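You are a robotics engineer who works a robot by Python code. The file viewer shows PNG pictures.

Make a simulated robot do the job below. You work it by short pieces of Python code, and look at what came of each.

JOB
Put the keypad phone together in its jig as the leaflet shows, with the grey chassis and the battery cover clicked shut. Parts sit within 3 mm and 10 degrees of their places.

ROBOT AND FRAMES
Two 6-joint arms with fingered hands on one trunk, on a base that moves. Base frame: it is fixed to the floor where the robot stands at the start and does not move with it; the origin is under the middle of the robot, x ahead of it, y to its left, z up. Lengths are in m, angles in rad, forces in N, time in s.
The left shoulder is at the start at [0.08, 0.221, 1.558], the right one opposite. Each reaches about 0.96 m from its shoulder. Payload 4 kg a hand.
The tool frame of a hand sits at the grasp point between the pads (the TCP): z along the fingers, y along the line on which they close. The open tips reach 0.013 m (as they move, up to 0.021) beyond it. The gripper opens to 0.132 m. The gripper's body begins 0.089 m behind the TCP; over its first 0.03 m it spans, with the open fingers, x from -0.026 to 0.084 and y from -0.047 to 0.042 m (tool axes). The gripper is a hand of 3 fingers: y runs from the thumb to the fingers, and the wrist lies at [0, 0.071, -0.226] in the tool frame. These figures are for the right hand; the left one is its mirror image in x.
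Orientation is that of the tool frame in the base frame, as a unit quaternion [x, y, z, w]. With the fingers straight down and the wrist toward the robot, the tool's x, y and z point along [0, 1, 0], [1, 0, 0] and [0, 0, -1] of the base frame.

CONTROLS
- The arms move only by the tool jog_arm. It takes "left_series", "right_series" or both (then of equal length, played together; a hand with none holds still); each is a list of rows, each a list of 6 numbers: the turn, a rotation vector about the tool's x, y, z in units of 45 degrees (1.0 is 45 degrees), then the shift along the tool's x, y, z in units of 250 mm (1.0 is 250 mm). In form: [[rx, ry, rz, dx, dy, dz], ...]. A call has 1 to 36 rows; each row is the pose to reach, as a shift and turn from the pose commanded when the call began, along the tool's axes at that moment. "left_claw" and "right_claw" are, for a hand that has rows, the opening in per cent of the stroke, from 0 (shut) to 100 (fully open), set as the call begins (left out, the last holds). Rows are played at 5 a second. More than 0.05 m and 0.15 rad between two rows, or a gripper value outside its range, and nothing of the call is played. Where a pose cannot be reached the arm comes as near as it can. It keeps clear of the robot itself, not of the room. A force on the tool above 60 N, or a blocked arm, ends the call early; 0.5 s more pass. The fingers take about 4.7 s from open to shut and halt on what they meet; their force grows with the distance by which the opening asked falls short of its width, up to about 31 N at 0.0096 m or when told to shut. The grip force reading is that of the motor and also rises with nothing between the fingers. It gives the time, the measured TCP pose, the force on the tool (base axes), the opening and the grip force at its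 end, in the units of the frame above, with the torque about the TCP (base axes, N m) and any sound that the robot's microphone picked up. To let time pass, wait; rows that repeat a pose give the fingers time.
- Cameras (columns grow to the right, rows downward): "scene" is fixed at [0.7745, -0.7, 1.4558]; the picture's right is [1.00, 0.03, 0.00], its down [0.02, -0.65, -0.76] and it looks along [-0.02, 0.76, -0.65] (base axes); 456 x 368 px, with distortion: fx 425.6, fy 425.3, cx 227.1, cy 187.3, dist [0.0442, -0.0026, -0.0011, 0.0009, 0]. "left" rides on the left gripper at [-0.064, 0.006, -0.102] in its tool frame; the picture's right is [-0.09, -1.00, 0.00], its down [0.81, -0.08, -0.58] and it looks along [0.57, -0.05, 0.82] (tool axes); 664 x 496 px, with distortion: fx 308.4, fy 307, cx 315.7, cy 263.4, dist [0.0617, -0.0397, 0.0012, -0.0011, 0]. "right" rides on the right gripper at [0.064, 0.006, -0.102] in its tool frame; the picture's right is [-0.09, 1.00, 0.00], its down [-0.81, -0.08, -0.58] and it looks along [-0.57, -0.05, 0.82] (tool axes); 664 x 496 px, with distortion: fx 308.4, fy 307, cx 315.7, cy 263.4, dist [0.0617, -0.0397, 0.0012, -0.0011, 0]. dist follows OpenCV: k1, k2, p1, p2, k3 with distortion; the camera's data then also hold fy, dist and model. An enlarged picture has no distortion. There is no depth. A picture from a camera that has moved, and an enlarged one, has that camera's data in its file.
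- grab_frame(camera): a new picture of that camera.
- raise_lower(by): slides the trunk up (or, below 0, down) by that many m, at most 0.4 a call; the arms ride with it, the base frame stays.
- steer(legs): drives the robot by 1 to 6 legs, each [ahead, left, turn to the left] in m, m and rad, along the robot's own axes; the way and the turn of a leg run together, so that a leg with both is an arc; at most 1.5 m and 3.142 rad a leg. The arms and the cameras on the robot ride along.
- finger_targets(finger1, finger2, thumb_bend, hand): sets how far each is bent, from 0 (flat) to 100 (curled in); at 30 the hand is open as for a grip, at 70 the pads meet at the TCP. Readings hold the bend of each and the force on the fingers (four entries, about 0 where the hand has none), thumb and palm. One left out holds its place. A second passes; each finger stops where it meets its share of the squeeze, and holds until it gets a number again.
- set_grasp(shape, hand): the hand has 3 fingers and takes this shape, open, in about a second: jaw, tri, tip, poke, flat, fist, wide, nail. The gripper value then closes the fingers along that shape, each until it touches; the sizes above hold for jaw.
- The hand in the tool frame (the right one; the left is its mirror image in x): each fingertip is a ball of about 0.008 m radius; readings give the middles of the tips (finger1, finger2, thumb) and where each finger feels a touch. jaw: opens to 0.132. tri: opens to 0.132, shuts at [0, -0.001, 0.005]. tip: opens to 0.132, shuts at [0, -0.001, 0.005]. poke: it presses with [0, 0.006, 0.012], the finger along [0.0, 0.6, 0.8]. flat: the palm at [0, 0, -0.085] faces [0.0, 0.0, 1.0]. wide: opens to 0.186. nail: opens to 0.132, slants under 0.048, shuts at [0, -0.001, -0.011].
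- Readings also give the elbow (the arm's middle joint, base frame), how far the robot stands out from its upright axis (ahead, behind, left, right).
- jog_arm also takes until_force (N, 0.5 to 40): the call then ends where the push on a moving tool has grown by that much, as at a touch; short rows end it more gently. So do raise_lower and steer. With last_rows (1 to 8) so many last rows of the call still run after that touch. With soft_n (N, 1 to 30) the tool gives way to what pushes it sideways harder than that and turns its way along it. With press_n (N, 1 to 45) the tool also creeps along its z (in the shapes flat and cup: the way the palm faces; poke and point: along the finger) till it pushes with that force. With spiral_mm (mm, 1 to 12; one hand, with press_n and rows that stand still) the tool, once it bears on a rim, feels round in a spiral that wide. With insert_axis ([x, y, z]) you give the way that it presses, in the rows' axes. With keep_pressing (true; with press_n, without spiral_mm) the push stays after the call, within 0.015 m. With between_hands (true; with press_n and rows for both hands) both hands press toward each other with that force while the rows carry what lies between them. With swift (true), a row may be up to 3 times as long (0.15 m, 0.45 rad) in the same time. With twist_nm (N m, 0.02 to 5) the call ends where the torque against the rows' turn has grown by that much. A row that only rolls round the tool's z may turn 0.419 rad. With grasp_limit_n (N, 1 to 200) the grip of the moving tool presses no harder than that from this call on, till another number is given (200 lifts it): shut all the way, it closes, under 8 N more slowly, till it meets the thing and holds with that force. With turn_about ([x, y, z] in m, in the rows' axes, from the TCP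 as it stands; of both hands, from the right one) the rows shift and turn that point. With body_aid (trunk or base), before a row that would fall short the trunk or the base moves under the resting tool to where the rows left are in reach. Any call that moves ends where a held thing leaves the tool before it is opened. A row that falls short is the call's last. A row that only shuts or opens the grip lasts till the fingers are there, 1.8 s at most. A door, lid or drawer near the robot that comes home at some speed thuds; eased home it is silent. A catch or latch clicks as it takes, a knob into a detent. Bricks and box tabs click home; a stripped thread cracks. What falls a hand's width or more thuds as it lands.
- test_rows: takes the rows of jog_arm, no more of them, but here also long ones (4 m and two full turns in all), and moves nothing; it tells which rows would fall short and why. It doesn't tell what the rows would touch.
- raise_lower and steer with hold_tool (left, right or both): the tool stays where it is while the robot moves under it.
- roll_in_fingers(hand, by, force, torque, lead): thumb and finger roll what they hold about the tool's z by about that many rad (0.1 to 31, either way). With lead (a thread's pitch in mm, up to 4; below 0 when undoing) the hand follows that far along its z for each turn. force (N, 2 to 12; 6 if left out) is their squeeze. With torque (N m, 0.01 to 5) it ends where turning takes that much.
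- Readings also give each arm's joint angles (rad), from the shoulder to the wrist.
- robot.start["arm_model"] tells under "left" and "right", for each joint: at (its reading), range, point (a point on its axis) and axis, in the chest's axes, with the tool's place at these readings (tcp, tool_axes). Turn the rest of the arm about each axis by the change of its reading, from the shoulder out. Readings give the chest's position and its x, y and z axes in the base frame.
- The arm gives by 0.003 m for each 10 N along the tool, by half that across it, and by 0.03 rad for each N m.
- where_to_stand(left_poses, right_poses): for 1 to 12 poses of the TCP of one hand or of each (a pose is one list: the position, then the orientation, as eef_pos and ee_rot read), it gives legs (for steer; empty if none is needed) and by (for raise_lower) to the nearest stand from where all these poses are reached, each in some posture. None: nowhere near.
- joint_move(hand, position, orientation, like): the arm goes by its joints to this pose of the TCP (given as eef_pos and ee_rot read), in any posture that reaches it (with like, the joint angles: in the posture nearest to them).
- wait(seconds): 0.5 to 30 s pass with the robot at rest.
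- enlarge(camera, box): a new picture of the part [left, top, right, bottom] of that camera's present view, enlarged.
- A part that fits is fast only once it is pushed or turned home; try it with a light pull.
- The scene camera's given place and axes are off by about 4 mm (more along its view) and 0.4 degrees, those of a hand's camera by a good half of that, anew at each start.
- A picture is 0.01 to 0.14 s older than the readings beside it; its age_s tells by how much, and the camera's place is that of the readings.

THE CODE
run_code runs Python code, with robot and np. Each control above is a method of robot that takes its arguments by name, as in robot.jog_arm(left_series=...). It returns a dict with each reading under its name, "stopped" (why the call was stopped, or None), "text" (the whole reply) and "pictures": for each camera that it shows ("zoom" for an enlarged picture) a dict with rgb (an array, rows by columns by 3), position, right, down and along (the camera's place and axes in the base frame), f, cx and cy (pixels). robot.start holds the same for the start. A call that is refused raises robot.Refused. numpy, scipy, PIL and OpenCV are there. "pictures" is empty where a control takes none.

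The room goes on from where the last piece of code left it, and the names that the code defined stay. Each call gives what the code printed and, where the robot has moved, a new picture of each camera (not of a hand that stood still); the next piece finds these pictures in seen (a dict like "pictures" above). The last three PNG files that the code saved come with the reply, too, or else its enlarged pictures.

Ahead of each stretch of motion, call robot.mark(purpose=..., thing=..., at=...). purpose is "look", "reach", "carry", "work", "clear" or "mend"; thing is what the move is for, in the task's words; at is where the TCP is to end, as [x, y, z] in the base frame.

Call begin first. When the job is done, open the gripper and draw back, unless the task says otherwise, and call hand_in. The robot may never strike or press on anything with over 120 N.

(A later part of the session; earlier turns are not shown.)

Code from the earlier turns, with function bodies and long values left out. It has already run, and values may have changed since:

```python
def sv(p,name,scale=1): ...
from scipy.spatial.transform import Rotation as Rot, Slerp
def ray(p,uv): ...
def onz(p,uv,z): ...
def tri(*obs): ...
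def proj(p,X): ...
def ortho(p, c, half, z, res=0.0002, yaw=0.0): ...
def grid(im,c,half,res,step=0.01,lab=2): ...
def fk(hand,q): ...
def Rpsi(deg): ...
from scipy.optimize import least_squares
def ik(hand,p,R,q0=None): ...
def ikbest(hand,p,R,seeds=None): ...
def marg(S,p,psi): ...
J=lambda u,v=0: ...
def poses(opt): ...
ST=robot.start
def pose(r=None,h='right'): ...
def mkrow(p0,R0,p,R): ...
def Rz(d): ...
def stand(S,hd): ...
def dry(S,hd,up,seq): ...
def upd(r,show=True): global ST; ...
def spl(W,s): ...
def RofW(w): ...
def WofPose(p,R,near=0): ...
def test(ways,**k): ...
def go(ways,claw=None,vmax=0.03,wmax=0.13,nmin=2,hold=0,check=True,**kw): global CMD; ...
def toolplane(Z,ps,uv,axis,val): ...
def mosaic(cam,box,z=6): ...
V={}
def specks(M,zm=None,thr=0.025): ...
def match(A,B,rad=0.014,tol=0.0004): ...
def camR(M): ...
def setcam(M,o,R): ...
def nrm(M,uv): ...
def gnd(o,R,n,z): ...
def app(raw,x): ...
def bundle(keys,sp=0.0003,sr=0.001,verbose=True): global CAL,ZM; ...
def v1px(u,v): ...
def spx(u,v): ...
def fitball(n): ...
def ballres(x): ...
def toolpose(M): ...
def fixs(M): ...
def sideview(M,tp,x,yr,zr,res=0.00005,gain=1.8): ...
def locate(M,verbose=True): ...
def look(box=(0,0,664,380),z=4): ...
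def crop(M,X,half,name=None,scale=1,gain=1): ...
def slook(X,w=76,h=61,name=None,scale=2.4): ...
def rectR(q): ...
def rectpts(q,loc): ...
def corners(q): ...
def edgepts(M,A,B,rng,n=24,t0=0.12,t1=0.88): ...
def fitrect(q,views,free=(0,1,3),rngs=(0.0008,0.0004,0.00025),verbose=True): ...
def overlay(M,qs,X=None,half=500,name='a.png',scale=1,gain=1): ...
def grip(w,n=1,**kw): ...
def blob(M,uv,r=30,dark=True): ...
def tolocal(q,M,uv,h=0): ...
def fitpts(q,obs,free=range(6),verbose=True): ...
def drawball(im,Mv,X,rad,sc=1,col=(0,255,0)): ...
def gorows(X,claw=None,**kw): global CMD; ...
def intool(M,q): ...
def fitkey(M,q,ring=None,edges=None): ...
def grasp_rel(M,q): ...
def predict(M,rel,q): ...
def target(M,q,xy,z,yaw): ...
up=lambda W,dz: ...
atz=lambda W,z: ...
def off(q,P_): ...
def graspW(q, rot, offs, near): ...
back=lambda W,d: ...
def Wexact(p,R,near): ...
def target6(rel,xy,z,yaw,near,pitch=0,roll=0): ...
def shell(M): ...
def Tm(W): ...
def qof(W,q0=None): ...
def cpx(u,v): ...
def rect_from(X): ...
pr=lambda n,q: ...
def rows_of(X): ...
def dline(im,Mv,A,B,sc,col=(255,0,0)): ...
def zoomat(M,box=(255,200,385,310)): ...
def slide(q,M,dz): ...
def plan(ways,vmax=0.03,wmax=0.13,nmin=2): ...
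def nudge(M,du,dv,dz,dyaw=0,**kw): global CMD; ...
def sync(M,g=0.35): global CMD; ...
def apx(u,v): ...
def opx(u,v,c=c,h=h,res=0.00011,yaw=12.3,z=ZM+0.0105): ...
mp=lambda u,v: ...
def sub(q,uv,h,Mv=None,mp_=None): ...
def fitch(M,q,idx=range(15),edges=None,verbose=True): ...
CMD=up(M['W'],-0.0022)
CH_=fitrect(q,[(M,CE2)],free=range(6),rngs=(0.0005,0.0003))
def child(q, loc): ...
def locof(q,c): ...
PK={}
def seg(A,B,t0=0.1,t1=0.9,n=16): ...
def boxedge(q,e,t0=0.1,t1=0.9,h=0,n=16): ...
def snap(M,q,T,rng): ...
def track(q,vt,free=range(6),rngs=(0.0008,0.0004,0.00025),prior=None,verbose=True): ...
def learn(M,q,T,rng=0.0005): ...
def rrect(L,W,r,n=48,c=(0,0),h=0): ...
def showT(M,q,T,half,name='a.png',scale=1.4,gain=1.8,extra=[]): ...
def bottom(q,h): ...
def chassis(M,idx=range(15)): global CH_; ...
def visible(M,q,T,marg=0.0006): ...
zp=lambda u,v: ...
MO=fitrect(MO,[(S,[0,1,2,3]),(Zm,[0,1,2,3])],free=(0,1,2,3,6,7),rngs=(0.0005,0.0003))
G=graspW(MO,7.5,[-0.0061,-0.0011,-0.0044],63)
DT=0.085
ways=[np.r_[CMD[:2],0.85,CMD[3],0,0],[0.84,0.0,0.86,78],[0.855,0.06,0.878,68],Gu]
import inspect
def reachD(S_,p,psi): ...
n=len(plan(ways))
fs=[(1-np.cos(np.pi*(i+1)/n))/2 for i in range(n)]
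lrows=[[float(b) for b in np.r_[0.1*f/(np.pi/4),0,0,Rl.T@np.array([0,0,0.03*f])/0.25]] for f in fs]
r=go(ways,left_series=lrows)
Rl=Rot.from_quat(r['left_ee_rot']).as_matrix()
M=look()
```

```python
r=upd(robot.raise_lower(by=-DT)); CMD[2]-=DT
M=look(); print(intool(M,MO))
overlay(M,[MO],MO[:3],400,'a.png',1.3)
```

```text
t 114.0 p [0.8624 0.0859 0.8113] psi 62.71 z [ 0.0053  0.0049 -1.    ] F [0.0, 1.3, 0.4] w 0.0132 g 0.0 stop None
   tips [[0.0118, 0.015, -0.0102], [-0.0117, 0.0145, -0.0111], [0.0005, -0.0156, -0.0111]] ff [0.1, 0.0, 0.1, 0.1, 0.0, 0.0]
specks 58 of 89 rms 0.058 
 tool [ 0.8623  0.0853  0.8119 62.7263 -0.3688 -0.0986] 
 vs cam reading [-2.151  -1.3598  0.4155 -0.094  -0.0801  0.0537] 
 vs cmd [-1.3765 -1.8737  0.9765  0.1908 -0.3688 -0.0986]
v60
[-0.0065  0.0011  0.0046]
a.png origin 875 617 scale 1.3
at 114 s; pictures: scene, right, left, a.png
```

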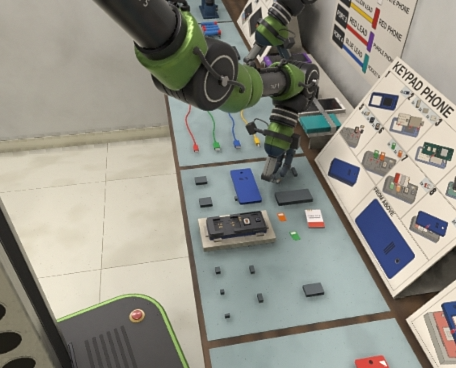

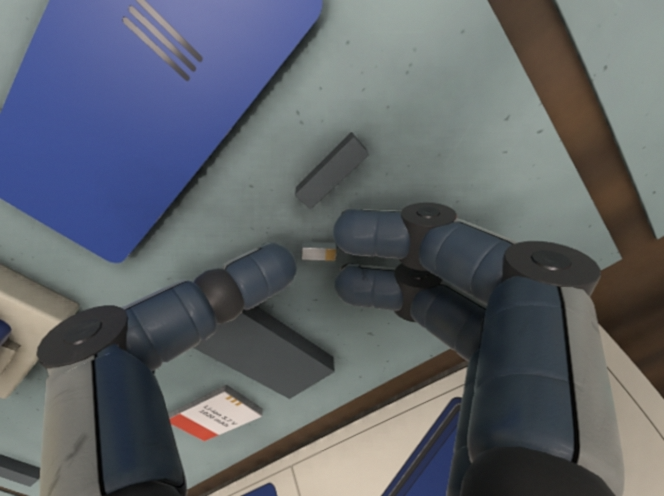

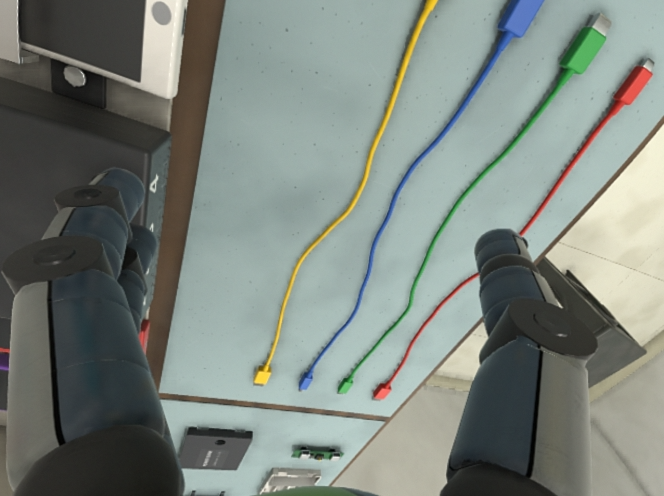

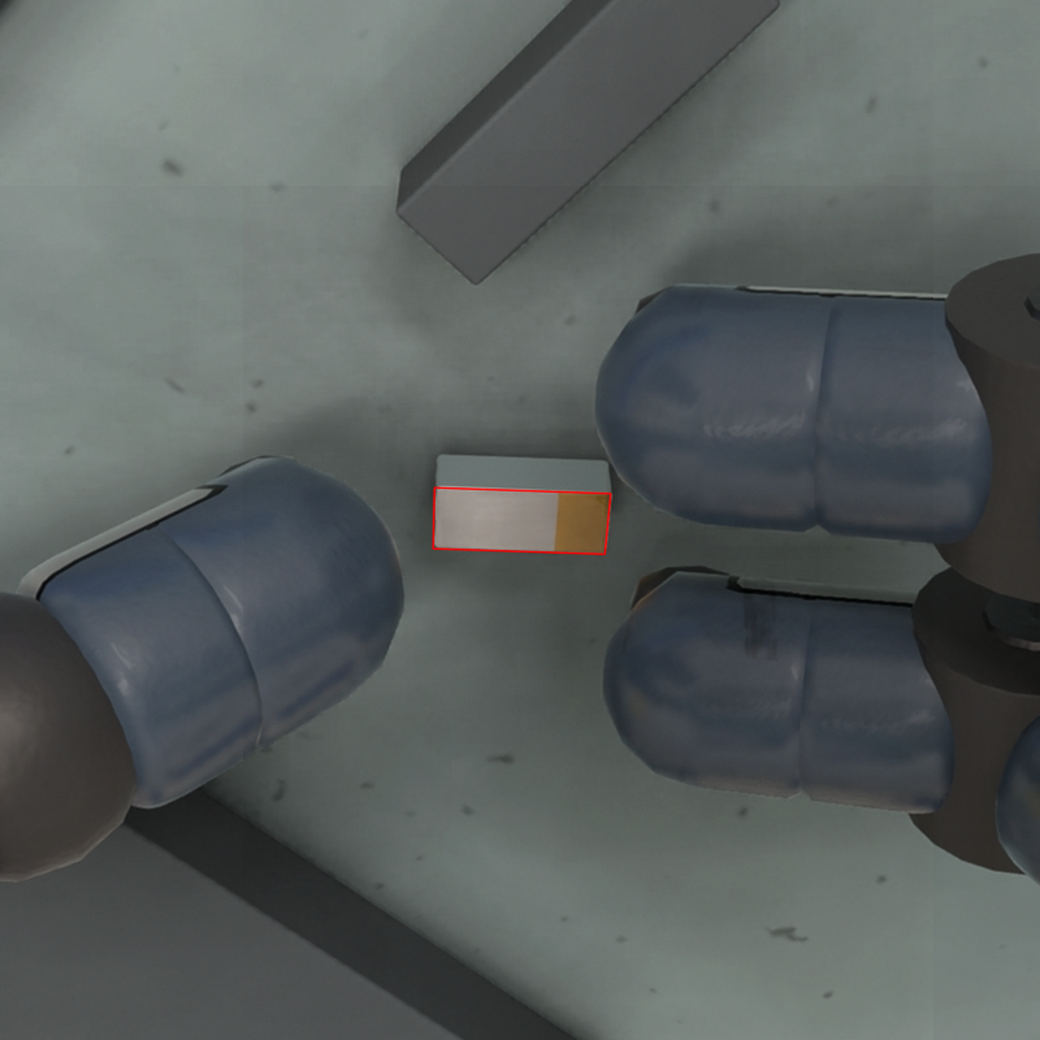

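```python
CMD[:3]+=np.array([-0.95,-1.3,0.9])/1000
G=graspW(MO,7.5,[-0.0061,-0.0011,-0.0043],63)
r=go([G],vmax=0.005,nmin=5)
M=look(); print(intool(M,MO))
overlay(M,[MO],MO[:3],300,'a.png',1.7)
```

```text
t 115.5 p [0.8646 0.0881 0.8033] psi 62.71 z [ 0.0053  0.0049 -1.    ] F [0.1, -1.3, 0.3] w 0.0132 g 0.0 stop None
   tips [[0.0118, 0.015, -0.0102], [-0.0117, 0.0145, -0.0111], [0.0005, -0.0156, -0.0111]] ff [0.0, 0.0, 0.1, 0.0, 0.0, 0.0]
    right joints allow a turn about the tool's z of: [3.142, -2.793]
    err [ 0.0009  0.0009  0.0003  0.17   -0.388  -0.1416]
specks 50 of 73 rms 0.067 
 tool [ 0.8637  0.0871  0.8038 62.7227 -0.4148 -0.077 ] 
 vs cam reading [-1.7773 -0.7496 -0.7548  0.0592 -0.1214  0.0558] 
 vs cmd [-0.0236 -0.0896  0.784   0.1871 -0.4148 -0.077 ]
v61
[-0.0061 -0.001  -0.0035]
a.png origin 953 761 scale 1.7
at 115 s; pictures: scene, right, a.png
```

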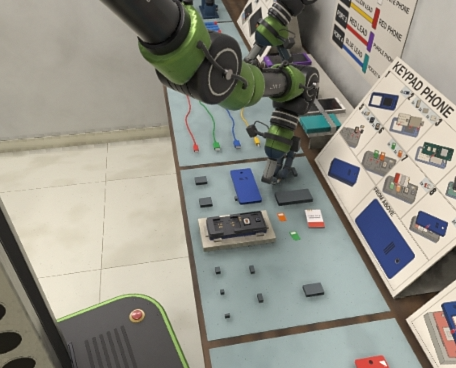

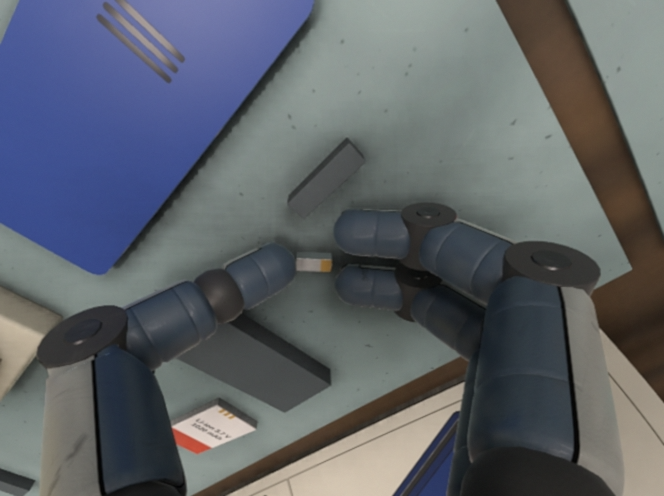

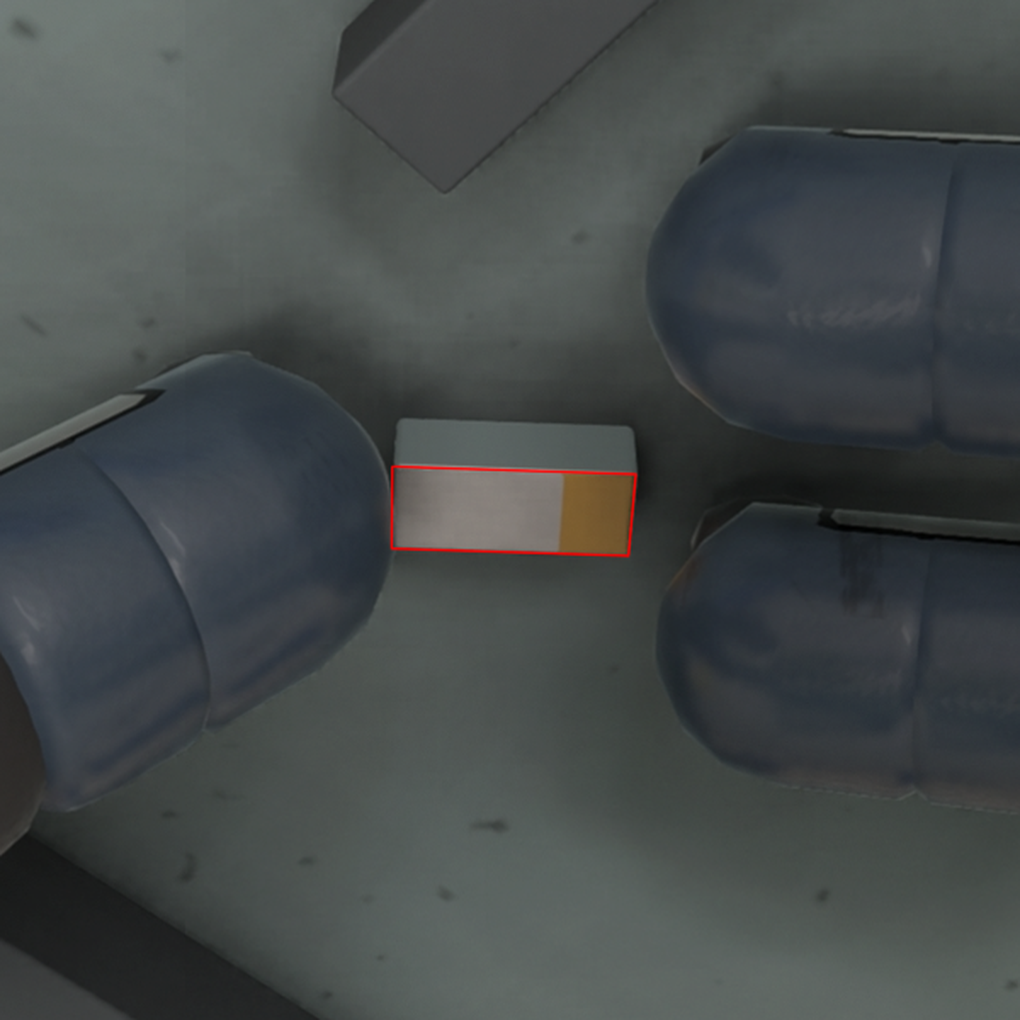

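```python
r=nudge(M,0,0,-0.75)
M=look(); it=intool(M,MO); print(it)
if -0.0050<it[2]<-0.0039 and abs(it[0]+0.0061)<0.0008:
    r=grip(0.0005,grasp_limit_n=4)
    M=look()
overlay(M,[MO],MO[:3],300,'a.png',1.7)
```

```text
t 116.3 p [0.8646 0.0895 0.8038] psi 62.71 z [ 0.0053  0.0049 -1.    ] F [-0.4, -1.4, -1.6] w 0.0132 g 0.1 stop None
   tips [[0.0118, 0.015, -0.0102], [-0.0117, 0.0145, -0.0111], [0.0005, -0.0156, -0.0111]] ff [0.1, 0.1, 0.0, 0.1, 0.1, 0.0]
    right_mean force: [0.02, -0.37, 0.14] | right joints allow a turn about the tool's z of: [3.142, -2.793]
    err [ 0.0009  0.0024  0.0008 -0.0171  0.0268 -0.0646]
specks 45 of 72 rms 0.062 
 tool [ 0.8636  0.0878  0.8027 62.727  -0.3901 -0.0798] 
 vs cam reading [-0.9019 -1.1931  0.3397  0.0247 -0.0179  0.0757] 
 vs cmd [-0.1012  0.6995 -0.3375  0.0044  0.0247 -0.0028]
v62
[-0.0065 -0.0016 -0.0046]
t 117.5 p [0.8649 0.0896 0.8037] psi 62.71 z [ 0.0053  0.0049 -1.    ] F [0.1, 0.0, 0.2] w 0.0032 g 3.8 stop None
   tips [[0.0113, 0.0058, -0.0116], [-0.0124, 0.0113, -0.0103], [0.0001, -0.0109, -0.0122]] ff [0.1, 3.6, 0.0, 0.1, 3.9, 0.0]
    right_mean force: [-0.31, 0.07, 0.88] | right_touch: [-, [-0.0072, 0.0056, -0.0034], [-0.0052, -0.0077, -0.0033]] | right joints allow a turn about the tool's z of: [3.142, -2.793]
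specks 50 of 73 rms 0.058 
 tool [ 0.8639  0.0879  0.8025 62.7373 -0.3779 -0.069 ] 
 vs cam reading [-0.8845 -1.2546  0.2962  0.0393 -0.0162  0.0797] 
 vs cmd [ 0.1943  0.8227 -0.4876  0.0146  0.037   0.008 ]
v63
a.png origin 945 771 scale 1.7
at 117 s; pictures: scene, right, a.png
```

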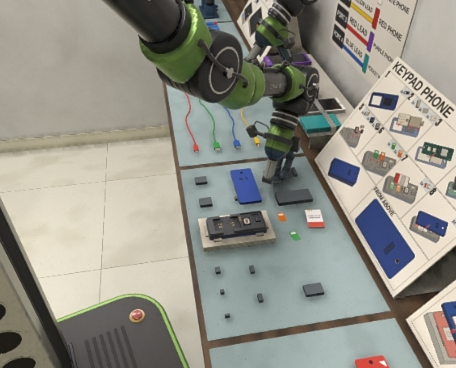

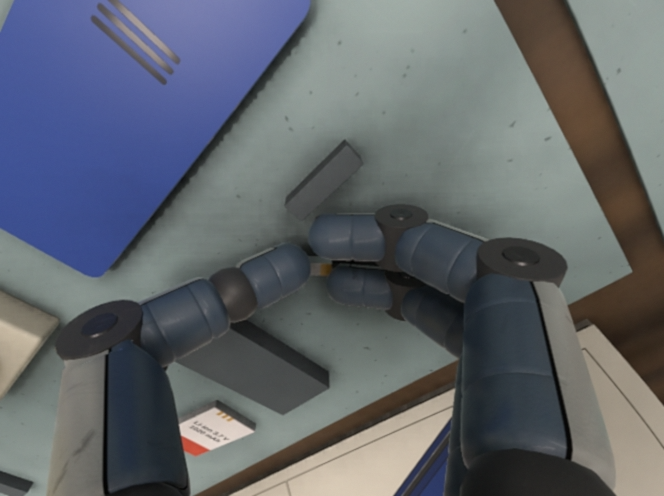

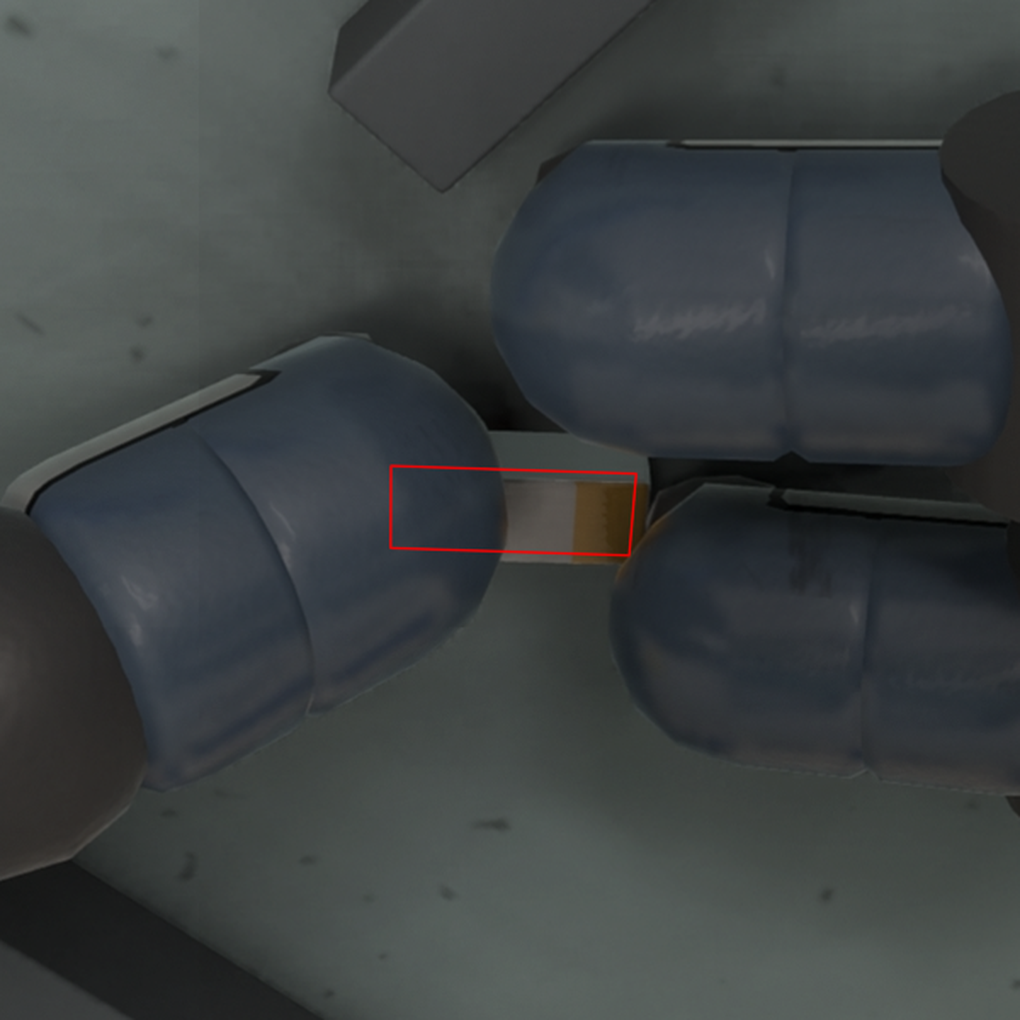

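```python
Z=zoomat(M,(270,225,370,305)); sv((np.clip(Z['rgb']/255.,0,1)**(1/1.6)*255).astype(np.uint8),'a.png',1.8); print(Z['rgb'].shape)
```

```text
(480, 600, 3)
at 117 s; pictures: a.png
```

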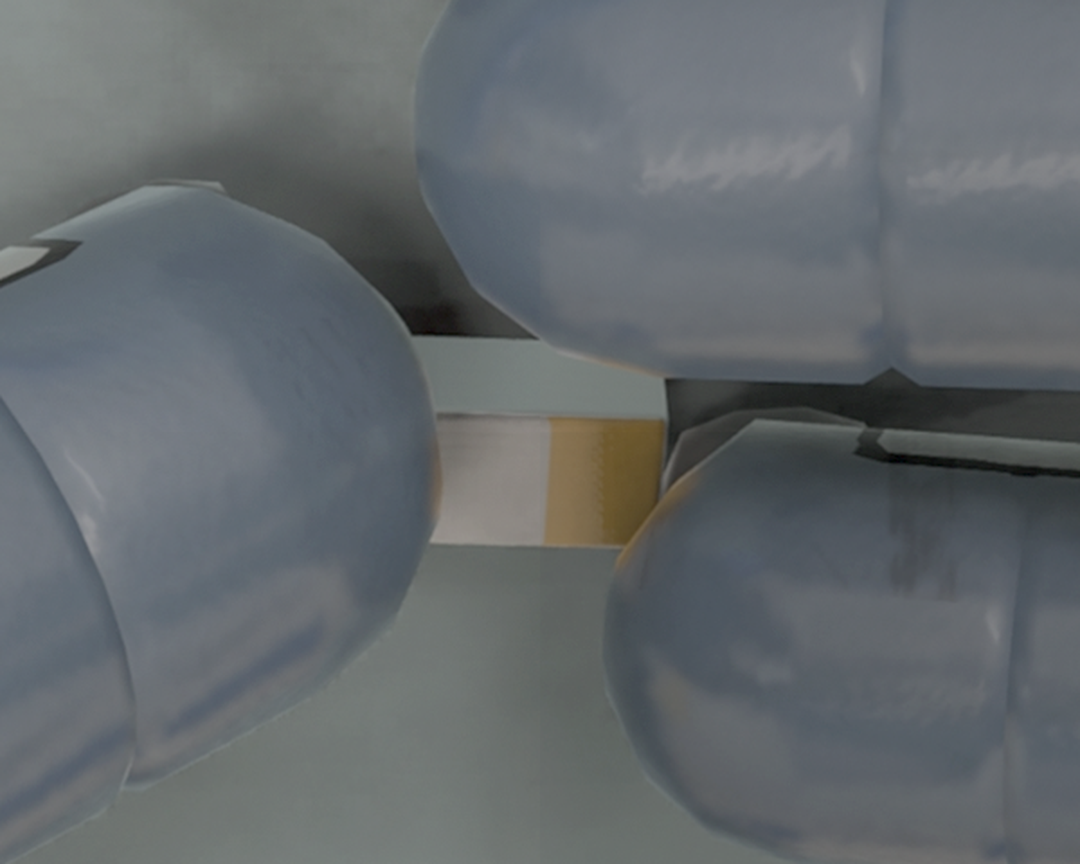

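```python
M62=V['v62']
ug=0.00275
TMO=np.r_[seg([-0.0002,0.0029,0],[0.0062,0.0029,0],0,1),seg([-0.0002,-0.0029,0],[0.0048,-0.0029,0],0,1),seg([-0.0008,0.0029,-0.005],[0.0022,0.0029,-0.005],0,1),
          seg([ug,-0.0022,0],[ug,0.0022,0],0,1),seg([0.00695,0.0029,-0.0003],[0.00695,0.0029,-0.002],0,1,6),seg([0.00695,0.0024,0],[0.00695,0.0,0],0,1,6)]
TMO=learn(M62,MO,TMO)
q0=MO.copy(); q0[:3]+=Rz(55)@np.array([0.0008,0,0.0007])
q1=track(q0,[(Z,TMO)],prior=[.001,.001,.0007,5,4,8])
showT(Z,q1,TMO,200,'a.png',2.5); print(intool(M,q1))
Sm=slook(MO[:3]); overlay(Sm,[q1,bottom(q1,0.005)],q1[:3],100,'b.png',5,1.5)
```

```text
track [869.69  83.59 807.39  55.34   0.28   1.31] n 82 med 0.20 p90 0.63
a.png origin 60 67 scale 2.5
[-0.0072 -0.0011 -0.0049]
b.png origin 131 83 scale 5
at 117 s; pictures: a.png, b.png
```

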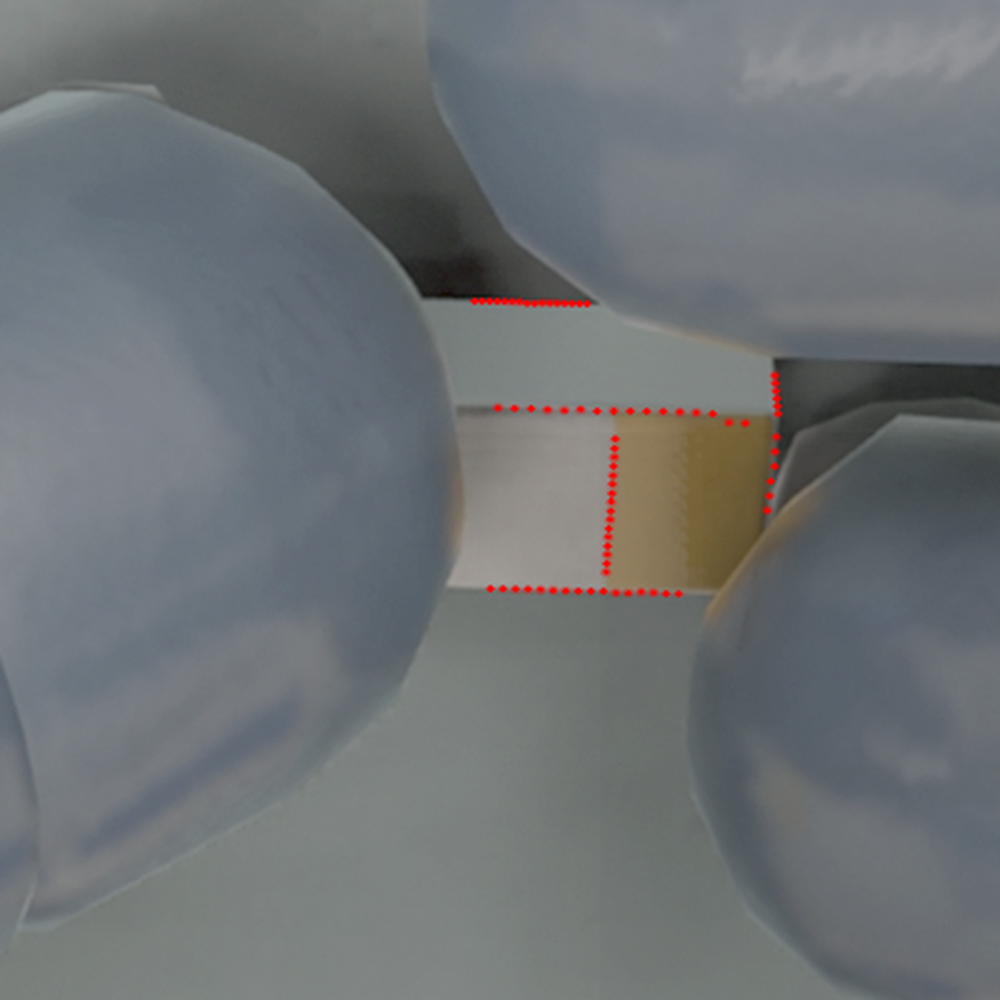

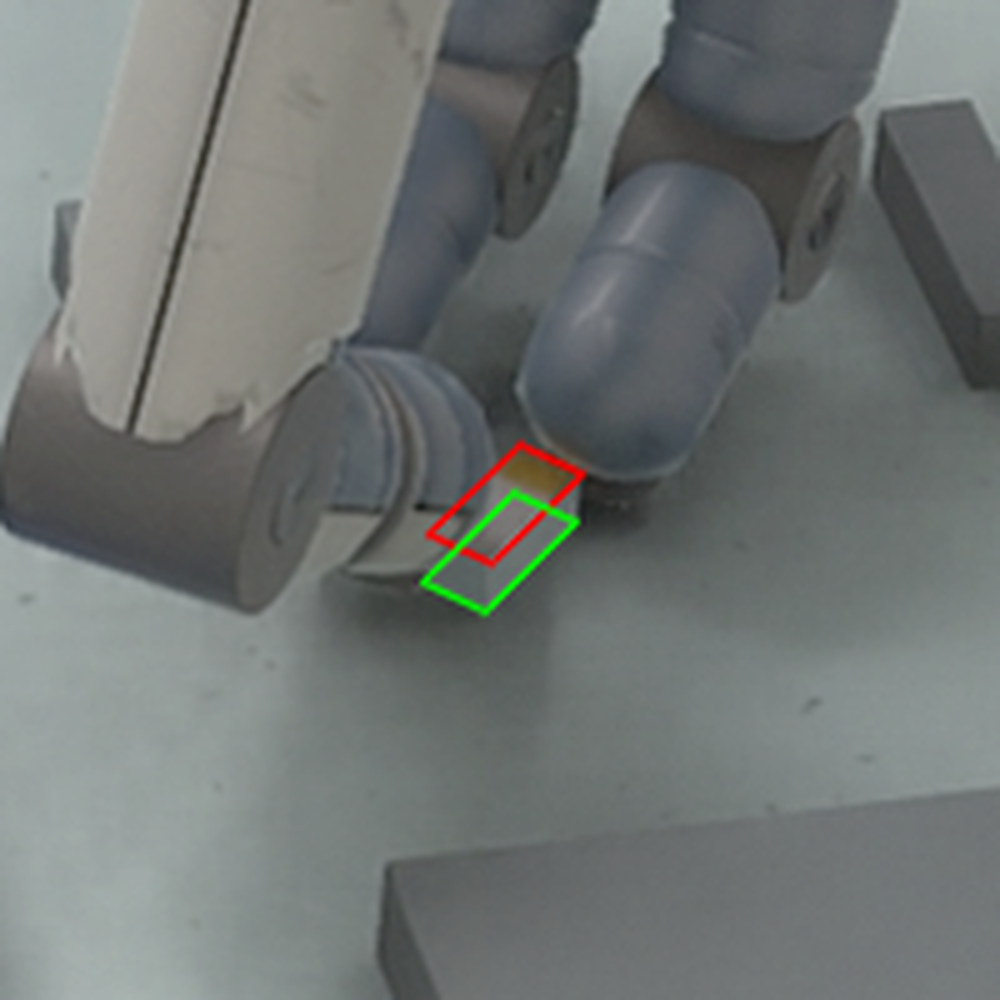

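```python
REL=grasp_rel(M,q1); MOq=q1.copy()
am=robot.start['arm_model']['right']; print(am)
```

```text
{'at': [0.0, 0.67579, 0.0, 0.65223, 0.0, -2.02371, 0.0], 'range': [[-1.8675, 1.8675], [-1.15192, 2.16421], [0.0, 0.0], [0.03491, 2.56563], [-2.86234, 2.86234], [-2.00713, 2.00713], [-3.00197, 3.00197]], 'point': [[0.0738, -0.2209, 0.104], [0.0742, -0.2209, 0.0004], [0.1449, -0.2209, -0.0871], [0.3393, -0.2209, -0.2674], [0.4367, -0.2209, -0.3302], [0.6627, -0.2209, -0.3852], [0.618, -0.2209, -0.4391]], 'axis': [[0.0038, 0.0, -1.0], [0.0, -1.0, 0.0], [0.0, 0.0, 0.0], [0.0, -1.0, 0.0], [0.9716, 0.0, -0.2366], [0.0, -1.0, 0.0], [-0.638, 0.0, -0.7701]], 'slides': [False, False, False, False, False, False, False], 'tcp': [0.5934, -0.2209, -0.6113], 'tool_axes': [[0.0, 1.0, 0.0], [1.0, 0.0, 0.0063], [0.0063, 0.0, -1.0]]}
at 117 s; pictures: none, as the robot has not moved
```

```python
AJ=[0,1,3,4,5,6]; AAT=np.array(am['at']); ARG=np.array(am['range'])[AJ]; APT=np.array(am['point']); AAX=np.array(am['axis'])
def fk(qj):
    p=np.array(am['tcp']); R=np.array(am['tool_axes']).T
    for k in range(5,-1,-1):
        j=AJ[k]; Rj=Rot.from_rotvec(AAX[j]/np.linalg.norm(AAX[j])*(qj[k]-AAT[j])).as_matrix(); p=APT[j]+Rj@(p-APT[j]); R=Rj@R
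    return p,R
CHR=np.array(ST['chest axes']).T; CHP=np.array([0.3925,-0.1303,1.559])
def ik(W,dz=0,q0=None):
    W=np.r_[W,[0,0]][:6]
    p=CHR.T@(W[:3]-CHP-[0,0,dz]); R=CHR.T@RofW(W)
    if q0 is None:
        az=np.arctan2(p[1]+0.2209,p[0]-0.074); q0=np.array([-az,0.05,1.25,0,-1.8,-(np.radians(W[3])-0.484-az)])
    def f(x):
        a,b=fk(x); return np.r_[(a-p)*5,Rot.from_matrix(b@R.T).as_rotvec()]
    s=least_squares(f,q0); mg=np.minimum(s.x-ARG[:,0],ARG[:,1]-s.x)
    return s.x,mg,np.linalg.norm(s.fun)
print(ik(M['W'],-0.085),ST['right_joint angles'])
P_=child(CH_,PK['mot']); print(P_)
for roll in (0,6,10):
  for dz in (0,0.028):
    for h in (0.005,0.02):
        T=target6(REL,P_[:2],P_[2]+h,P_[3],20,0,roll); x,mg,e=ik(T,dz); print(roll,dz,h,T,'min marg',mg.argmin(),mg.min().round(3),round(e,4))
```

```text
(array([-0.4363,  0.6251,  0.5608, -0.1152, -1.8678, -0.1668]), array([1.4312, 1.5391, 0.5258, 2.7472, 0.1394, 2.8351]), np.float64(8.407264640470229e-09)) [-0.44, 0.592, 0.0, 0.628, -0.115, -1.899, -0.164]
[ 0.8083 -0.0589  0.8297 12.6354  0.      0.      0.0146  0.0068]
0 0 0.005 [ 0.807  -0.0519  0.8297 20.039  -0.4899 -1.4021] min marg 4 0.086 0.0
0 0 0.02 [ 0.807  -0.0519  0.8447 20.039  -0.4899 -1.4021] min marg 4 0.035 0.0
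0 0.028 0.005 [ 0.807  -0.0519  0.8297 20.039  -0.4899 -1.4021] min marg 4 0.189 0.0
0 0.028 0.02 [ 0.807  -0.0519  0.8447 20.039  -0.4899 -1.4021] min marg 4 0.132 0.0
6 0 0.005 [ 0.8069 -0.0514  0.8305 20.0041 -1.2609  4.5483] min marg 4 0.101 0.0
6 0 0.02 [ 0.8069 -0.0514  0.8455 20.0041 -1.2609  4.5483] min marg 4 0.052 0.0
6 0.028 0.005 [ 0.8069 -0.0514  0.8305 20.0041 -1.2609  4.5483] min marg 4 0.2 0.0
6 0.028 0.02 [ 0.8069 -0.0514  0.8455 20.0041 -1.2609  4.5483] min marg 4 0.146 0.0
10 0 0.005 [ 0.8068 -0.0512  0.831  19.9808 -1.7722  8.5156] min marg 4 0.112 0.0
10 0 0.02 [ 0.8068 -0.0512  0.846  19.9808 -1.7722  8.5156] min marg 4 0.063 0.0
10 0.028 0.005 [ 0.8068 -0.0512  0.831  19.9808 -1.7722  8.5156] min marg 4 0.208 0.0
10 0.028 0.02 [ 0.8068 -0.0512  0.846  19.9808 -1.7722  8.5156] min marg 4 0.155 0.0
at 117 s; pictures: none, as the robot has not moved
```

```python
PK['green']=[-0.0328,0,-0.0056,0.0156,0.0257]; PK['orange']=[-0.0070,0,-0.0056,0.0156,0.0257]
pg=child(CH_,PK['green']); po=child(CH_,PK['orange']); pb=child(CH_,PK['bay'])
cases={'gpick':[0.892,-0.093,0.80,22],'gplace':[*pg[:2],0.831,12.6],'gplace+':[*pg[:2],0.842,12.6],'gplace192':[*pg[:2],0.84,192.6],'opick':[0.869,-0.039,0.80,10],'oplace+':[*po[:2],0.842,12.6],
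'bpick183':[0.94,-0.037,0.802,183],'bpick3':[0.94,-0.037,0.802,3],'bpick93':[0.94,-0.037,0.802,93],'bplace102':[*pb[:2],0.83,102.6],'bplace-78':[*pb[:2],0.84,-77.4],'bplace12':[*pb[:2],0.84,12.6],
'cpick192':[0.79,0.066,0.803,192],'cpick12':[0.79,0.066,0.803,12],'cplace102':[*CH_[:2],0.85,102.6],'cplace-78':[*CH_[:2],0.85,-77.4]}
for k,w in cases.items():
    s=k
    for dz in (0,0.028):
        x,mg,e=ik(w,dz); s+='  | dz %.3f j%d %.3f err %.4f'%(dz,mg.argmin()+1,mg.min(),e)
    print(s)
```

```text
gpick  | dz 0.000 j5 0.253 err 0.0000  | dz 0.028 j3 0.176 err 0.0071
gplace  | dz 0.000 j5 0.084 err 0.0000  | dz 0.028 j5 0.170 err 0.0000
gplace+  | dz 0.000 j5 0.052 err 0.0000  | dz 0.028 j5 0.136 err 0.0000
gplace192  | dz 0.000 j2 0.773 err 0.0000  | dz 0.028 j2 0.804 err 0.0000
opick  | dz 0.000 j5 0.317 err 0.0000  | dz 0.028 j3 0.176 err 0.0191
oplace+  | dz 0.000 j5 0.043 err 0.0000  | dz 0.028 j5 0.130 err 0.0000
bpick183  | dz 0.000 j6 0.896 err 0.0000  | dz 0.028 j3 0.802 err 0.0000
bpick3  | dz 0.000 j3 0.176 err 0.0745  | dz 0.028 j3 0.176 err 0.1487
bpick93  | dz 0.000 j3 0.176 err 0.0216  | dz 0.028 j3 0.176 err 0.0981
bplace102  | dz 0.000 j5 0.200 err 0.0000  | dz 0.028 j5 0.280 err 0.0000
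bplace-78  | dz 0.000 j2 0.850 err 0.0000  | dz 0.028 j2 0.880 err 0.0000
bplace12  | dz 0.000 j5 0.053 err 0.0000  | dz 0.028 j5 0.138 err 0.0000
cpick192  | dz 0.000 j3 1.064 err 0.0000  | dz 0.028 j3 0.901 err 0.0000
cpick12  | dz 0.000 j5 0.433 err 0.0000  | dz 0.028 j3 0.176 err 0.0472
cplace102  | dz 0.000 j5 0.166 err 0.0000  | dz 0.028 j5 0.243 err 0.0000
cplace-78  | dz 0.000 j5 0.818 err 0.0000  | dz 0.028 j5 0.879 err 0.0000
at 117 s; pictures: none, as the robot has not moved
```

```python
sync(M)
def tgt(P,du,dv,z,near,pitch=0,roll=0,dyaw=0):
    xy=P[:3]+Rz(P[3])@np.array([du,dv,0])/1000; return target6(REL,xy[:2],z,P[3]+dyaw,near,pitch,roll)
T=tgt(P_,0.6,0.2,P_[2]+0.005,20,-5,10); print(T)
robot.mark(purpose='carry',thing='vibration motor',at=[float(a) for a in T[:3]])
r=upd(robot.raise_lower(by=DT)); CMD[2]+=DT
M=look(); Z=zoomat(M,(270,225,370,305))
q1=track(predict(M,REL,MOq),[(Z,TMO)],prior=[.0004,.0004,.0003,5,2,8]); print(intool(M,q1))
showT(Z,q1,TMO,200,'a.png',2.5)
Tu=up(T,0.006)
ways=[[0.85,0.02,0.868,50,0,0],np.r_[T[0]+0.006,T[1]+0.01,0.852,25,T[4],T[5]],Tu]
test(ways)
```

```text
[ 0.8077 -0.0508  0.8311 20.3602 -6.7471  7.8505]
t 119.2 p [0.8643 0.089  0.8878] psi 62.71 z [ 0.0053  0.0049 -1.    ] F [-0.5, 0.7, -1.2] w 0.0022 g 2.4 stop None
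   tips [[0.0113, 0.0058, -0.0116], [-0.0124, 0.0113, -0.0103], [0.0001, -0.0109, -0.0122]] ff [0.0, 3.4, 0.1, 0.1, 3.7, 0.0]
    right_touch: [-, [-0.0065, 0.0062, -0.0029], [-0.0047, -0.0084, -0.0022]]
specks 132 of 198 rms 0.070 
 tool [ 0.8634  0.088   0.8865 62.7313 -0.3533 -0.0925] 
 vs cam reading [-1.05   -1.2592 -0.0854 -0.0215 -0.0646  0.0299] 
 vs cmd [-0.3076  0.5885 -1.3212 -0.0016  0.0356 -0.0211]
v64
track [869.24  83.67 891.06  55.33  -1.46   0.39] n 81 med 0.19 p90 2.32
[-0.0071 -0.0011 -0.0045]
a.png origin 60 64 scale 2.5
10 rows: every row is in reach
at 119 s; pictures: scene, right, left, a.png
```

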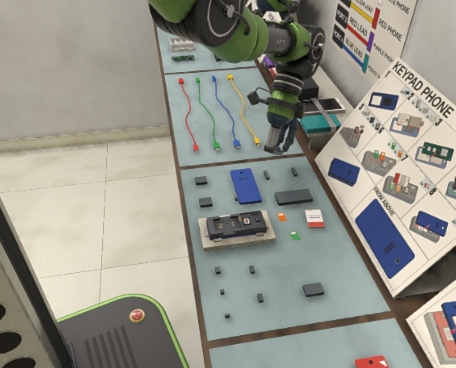

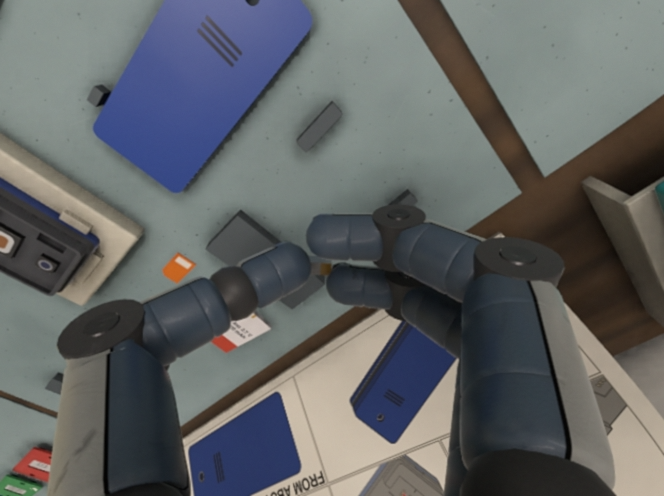

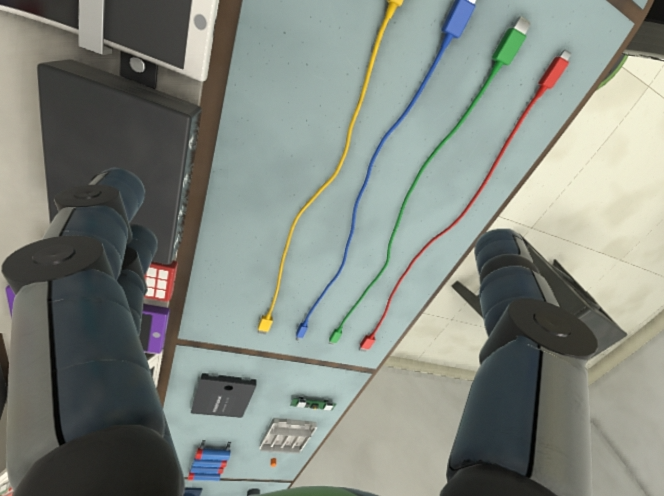

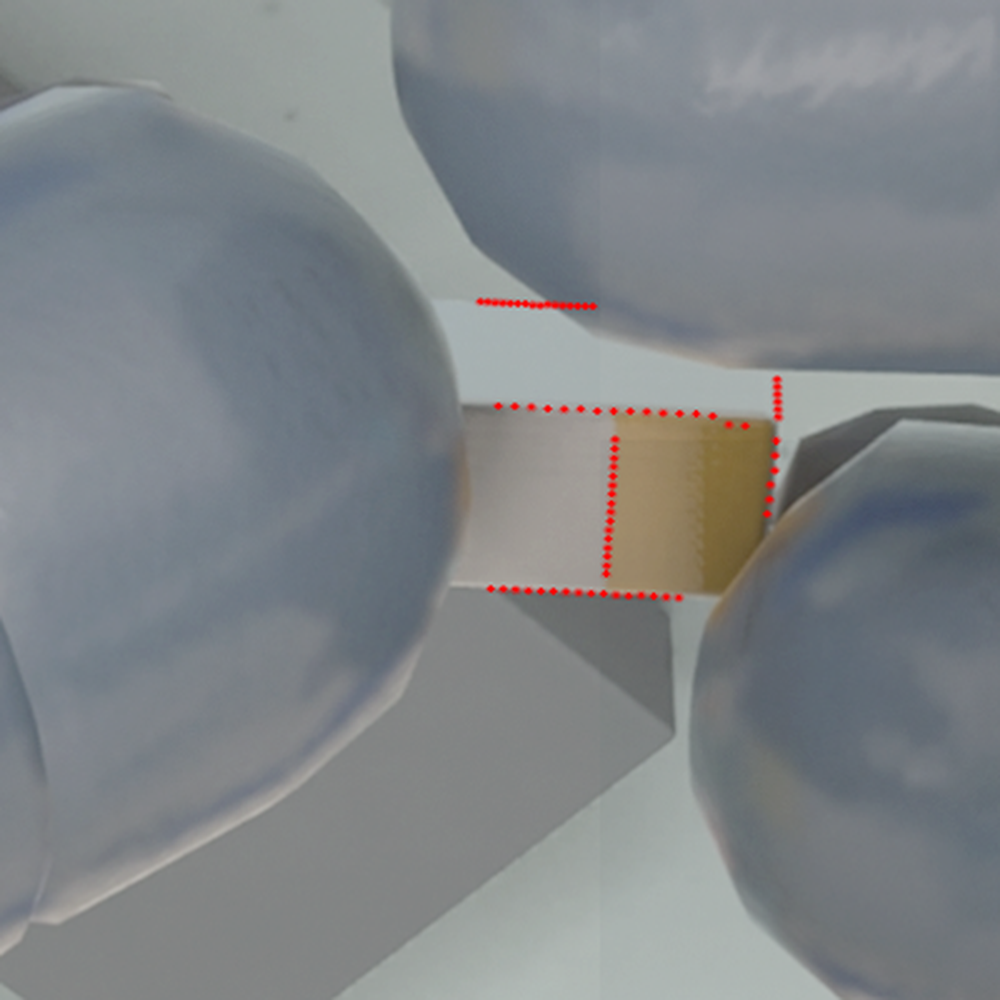

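```python
REL=grasp_rel(M,q1); MOq=q1.copy()
CMD[:3]+=np.array([-0.35,0.25,-1.1])/1000; CMD[3:]=M['W'][3:]
def tgtb(P,du,dv,dzb,h,near,pitch=0,roll=0,dyaw=0):
    b=P[:3]+Rz(P[3])@np.array([du,dv,dzb])/1000; t=b+rectR([0,0,0,P[3]+dyaw,pitch,roll])@np.array([0,0,h]); return target6(REL,t[:2],t[2],P[3]+dyaw,near,pitch,roll)
T=tgtb(P_,0.5,0.0,0.0,0.005,20,-6,9); print(T)
Tu=up(T,0.004)
ways=[[0.85,0.02,0.868,50,0,0],np.r_[T[0]+0.006,T[1]+0.01,0.852,25,T[4],T[5]],Tu]
r=go(ways,vmax=0.025)
M=look(); Z=zoomat(M,(250,190,390,300))
q1=track(predict(M,REL,MOq),[(Z,TMO)],prior=[.0004,.0004,.0003,5,2,8]); print(intool(M,q1)); off(bottom(q1,0.005),P_)
showT(Z,q1,TMO,300,'a.png',1.8,extra=[P_])
Sm=slook(P_[:3]); overlay(Sm,[q1,bottom(q1,0.005),P_],q1[:3],110,'b.png',4.5,1.6)
```

```text
[ 0.8072 -0.052   0.8313 20.5661 -5.9878  7.8236]
t 122.7 p [ 0.8077 -0.0513  0.8364] psi 19.87 z [ 0.047   0.1615 -0.9858] F [0.2, 0.1, 0.7] w 0.001 g 2.7 stop None
   tips [[0.0113, 0.0058, -0.0116], [-0.0115, 0.0099, -0.0103], [0.0002, -0.0108, -0.0109]] ff [0.0, 2.8, 0.0, 0.0, 3.0, 0.1]
    right_touch: [-, [-0.0069, 0.0046, -0.0031], [-0.0053, -0.0087, -0.001]] | right joints allow a turn about the tool's z of: [2.618, -3.316]
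    err [ 0.0005  0.0007  0.0011 -0.3054  0.2318 -0.0393]
specks 82 of 124 rms 0.071 
 tool [ 0.8065 -0.0518  0.8361 20.3432 -5.7645  7.7964] 
 vs cam reading [-0.87   -0.2337  1.033   0.0264 -0.0896  0.1101] 
 vs cmd [-0.6726  0.1171  0.8436 -0.223   0.2234 -0.0272]
v65
track [806.95 -59.64 839.01  12.01 -12.32   4.96] n 82 med 0.15 p90 1.07
[-0.007  -0.002  -0.0041]
offset u -0.42 v 0.02 z 4.40 yaw -0.63
a.png origin 67 169 scale 1.8
b.png origin 116 58 scale 4.5
at 123 s; pictures: scene, right, a.png, b.png
```

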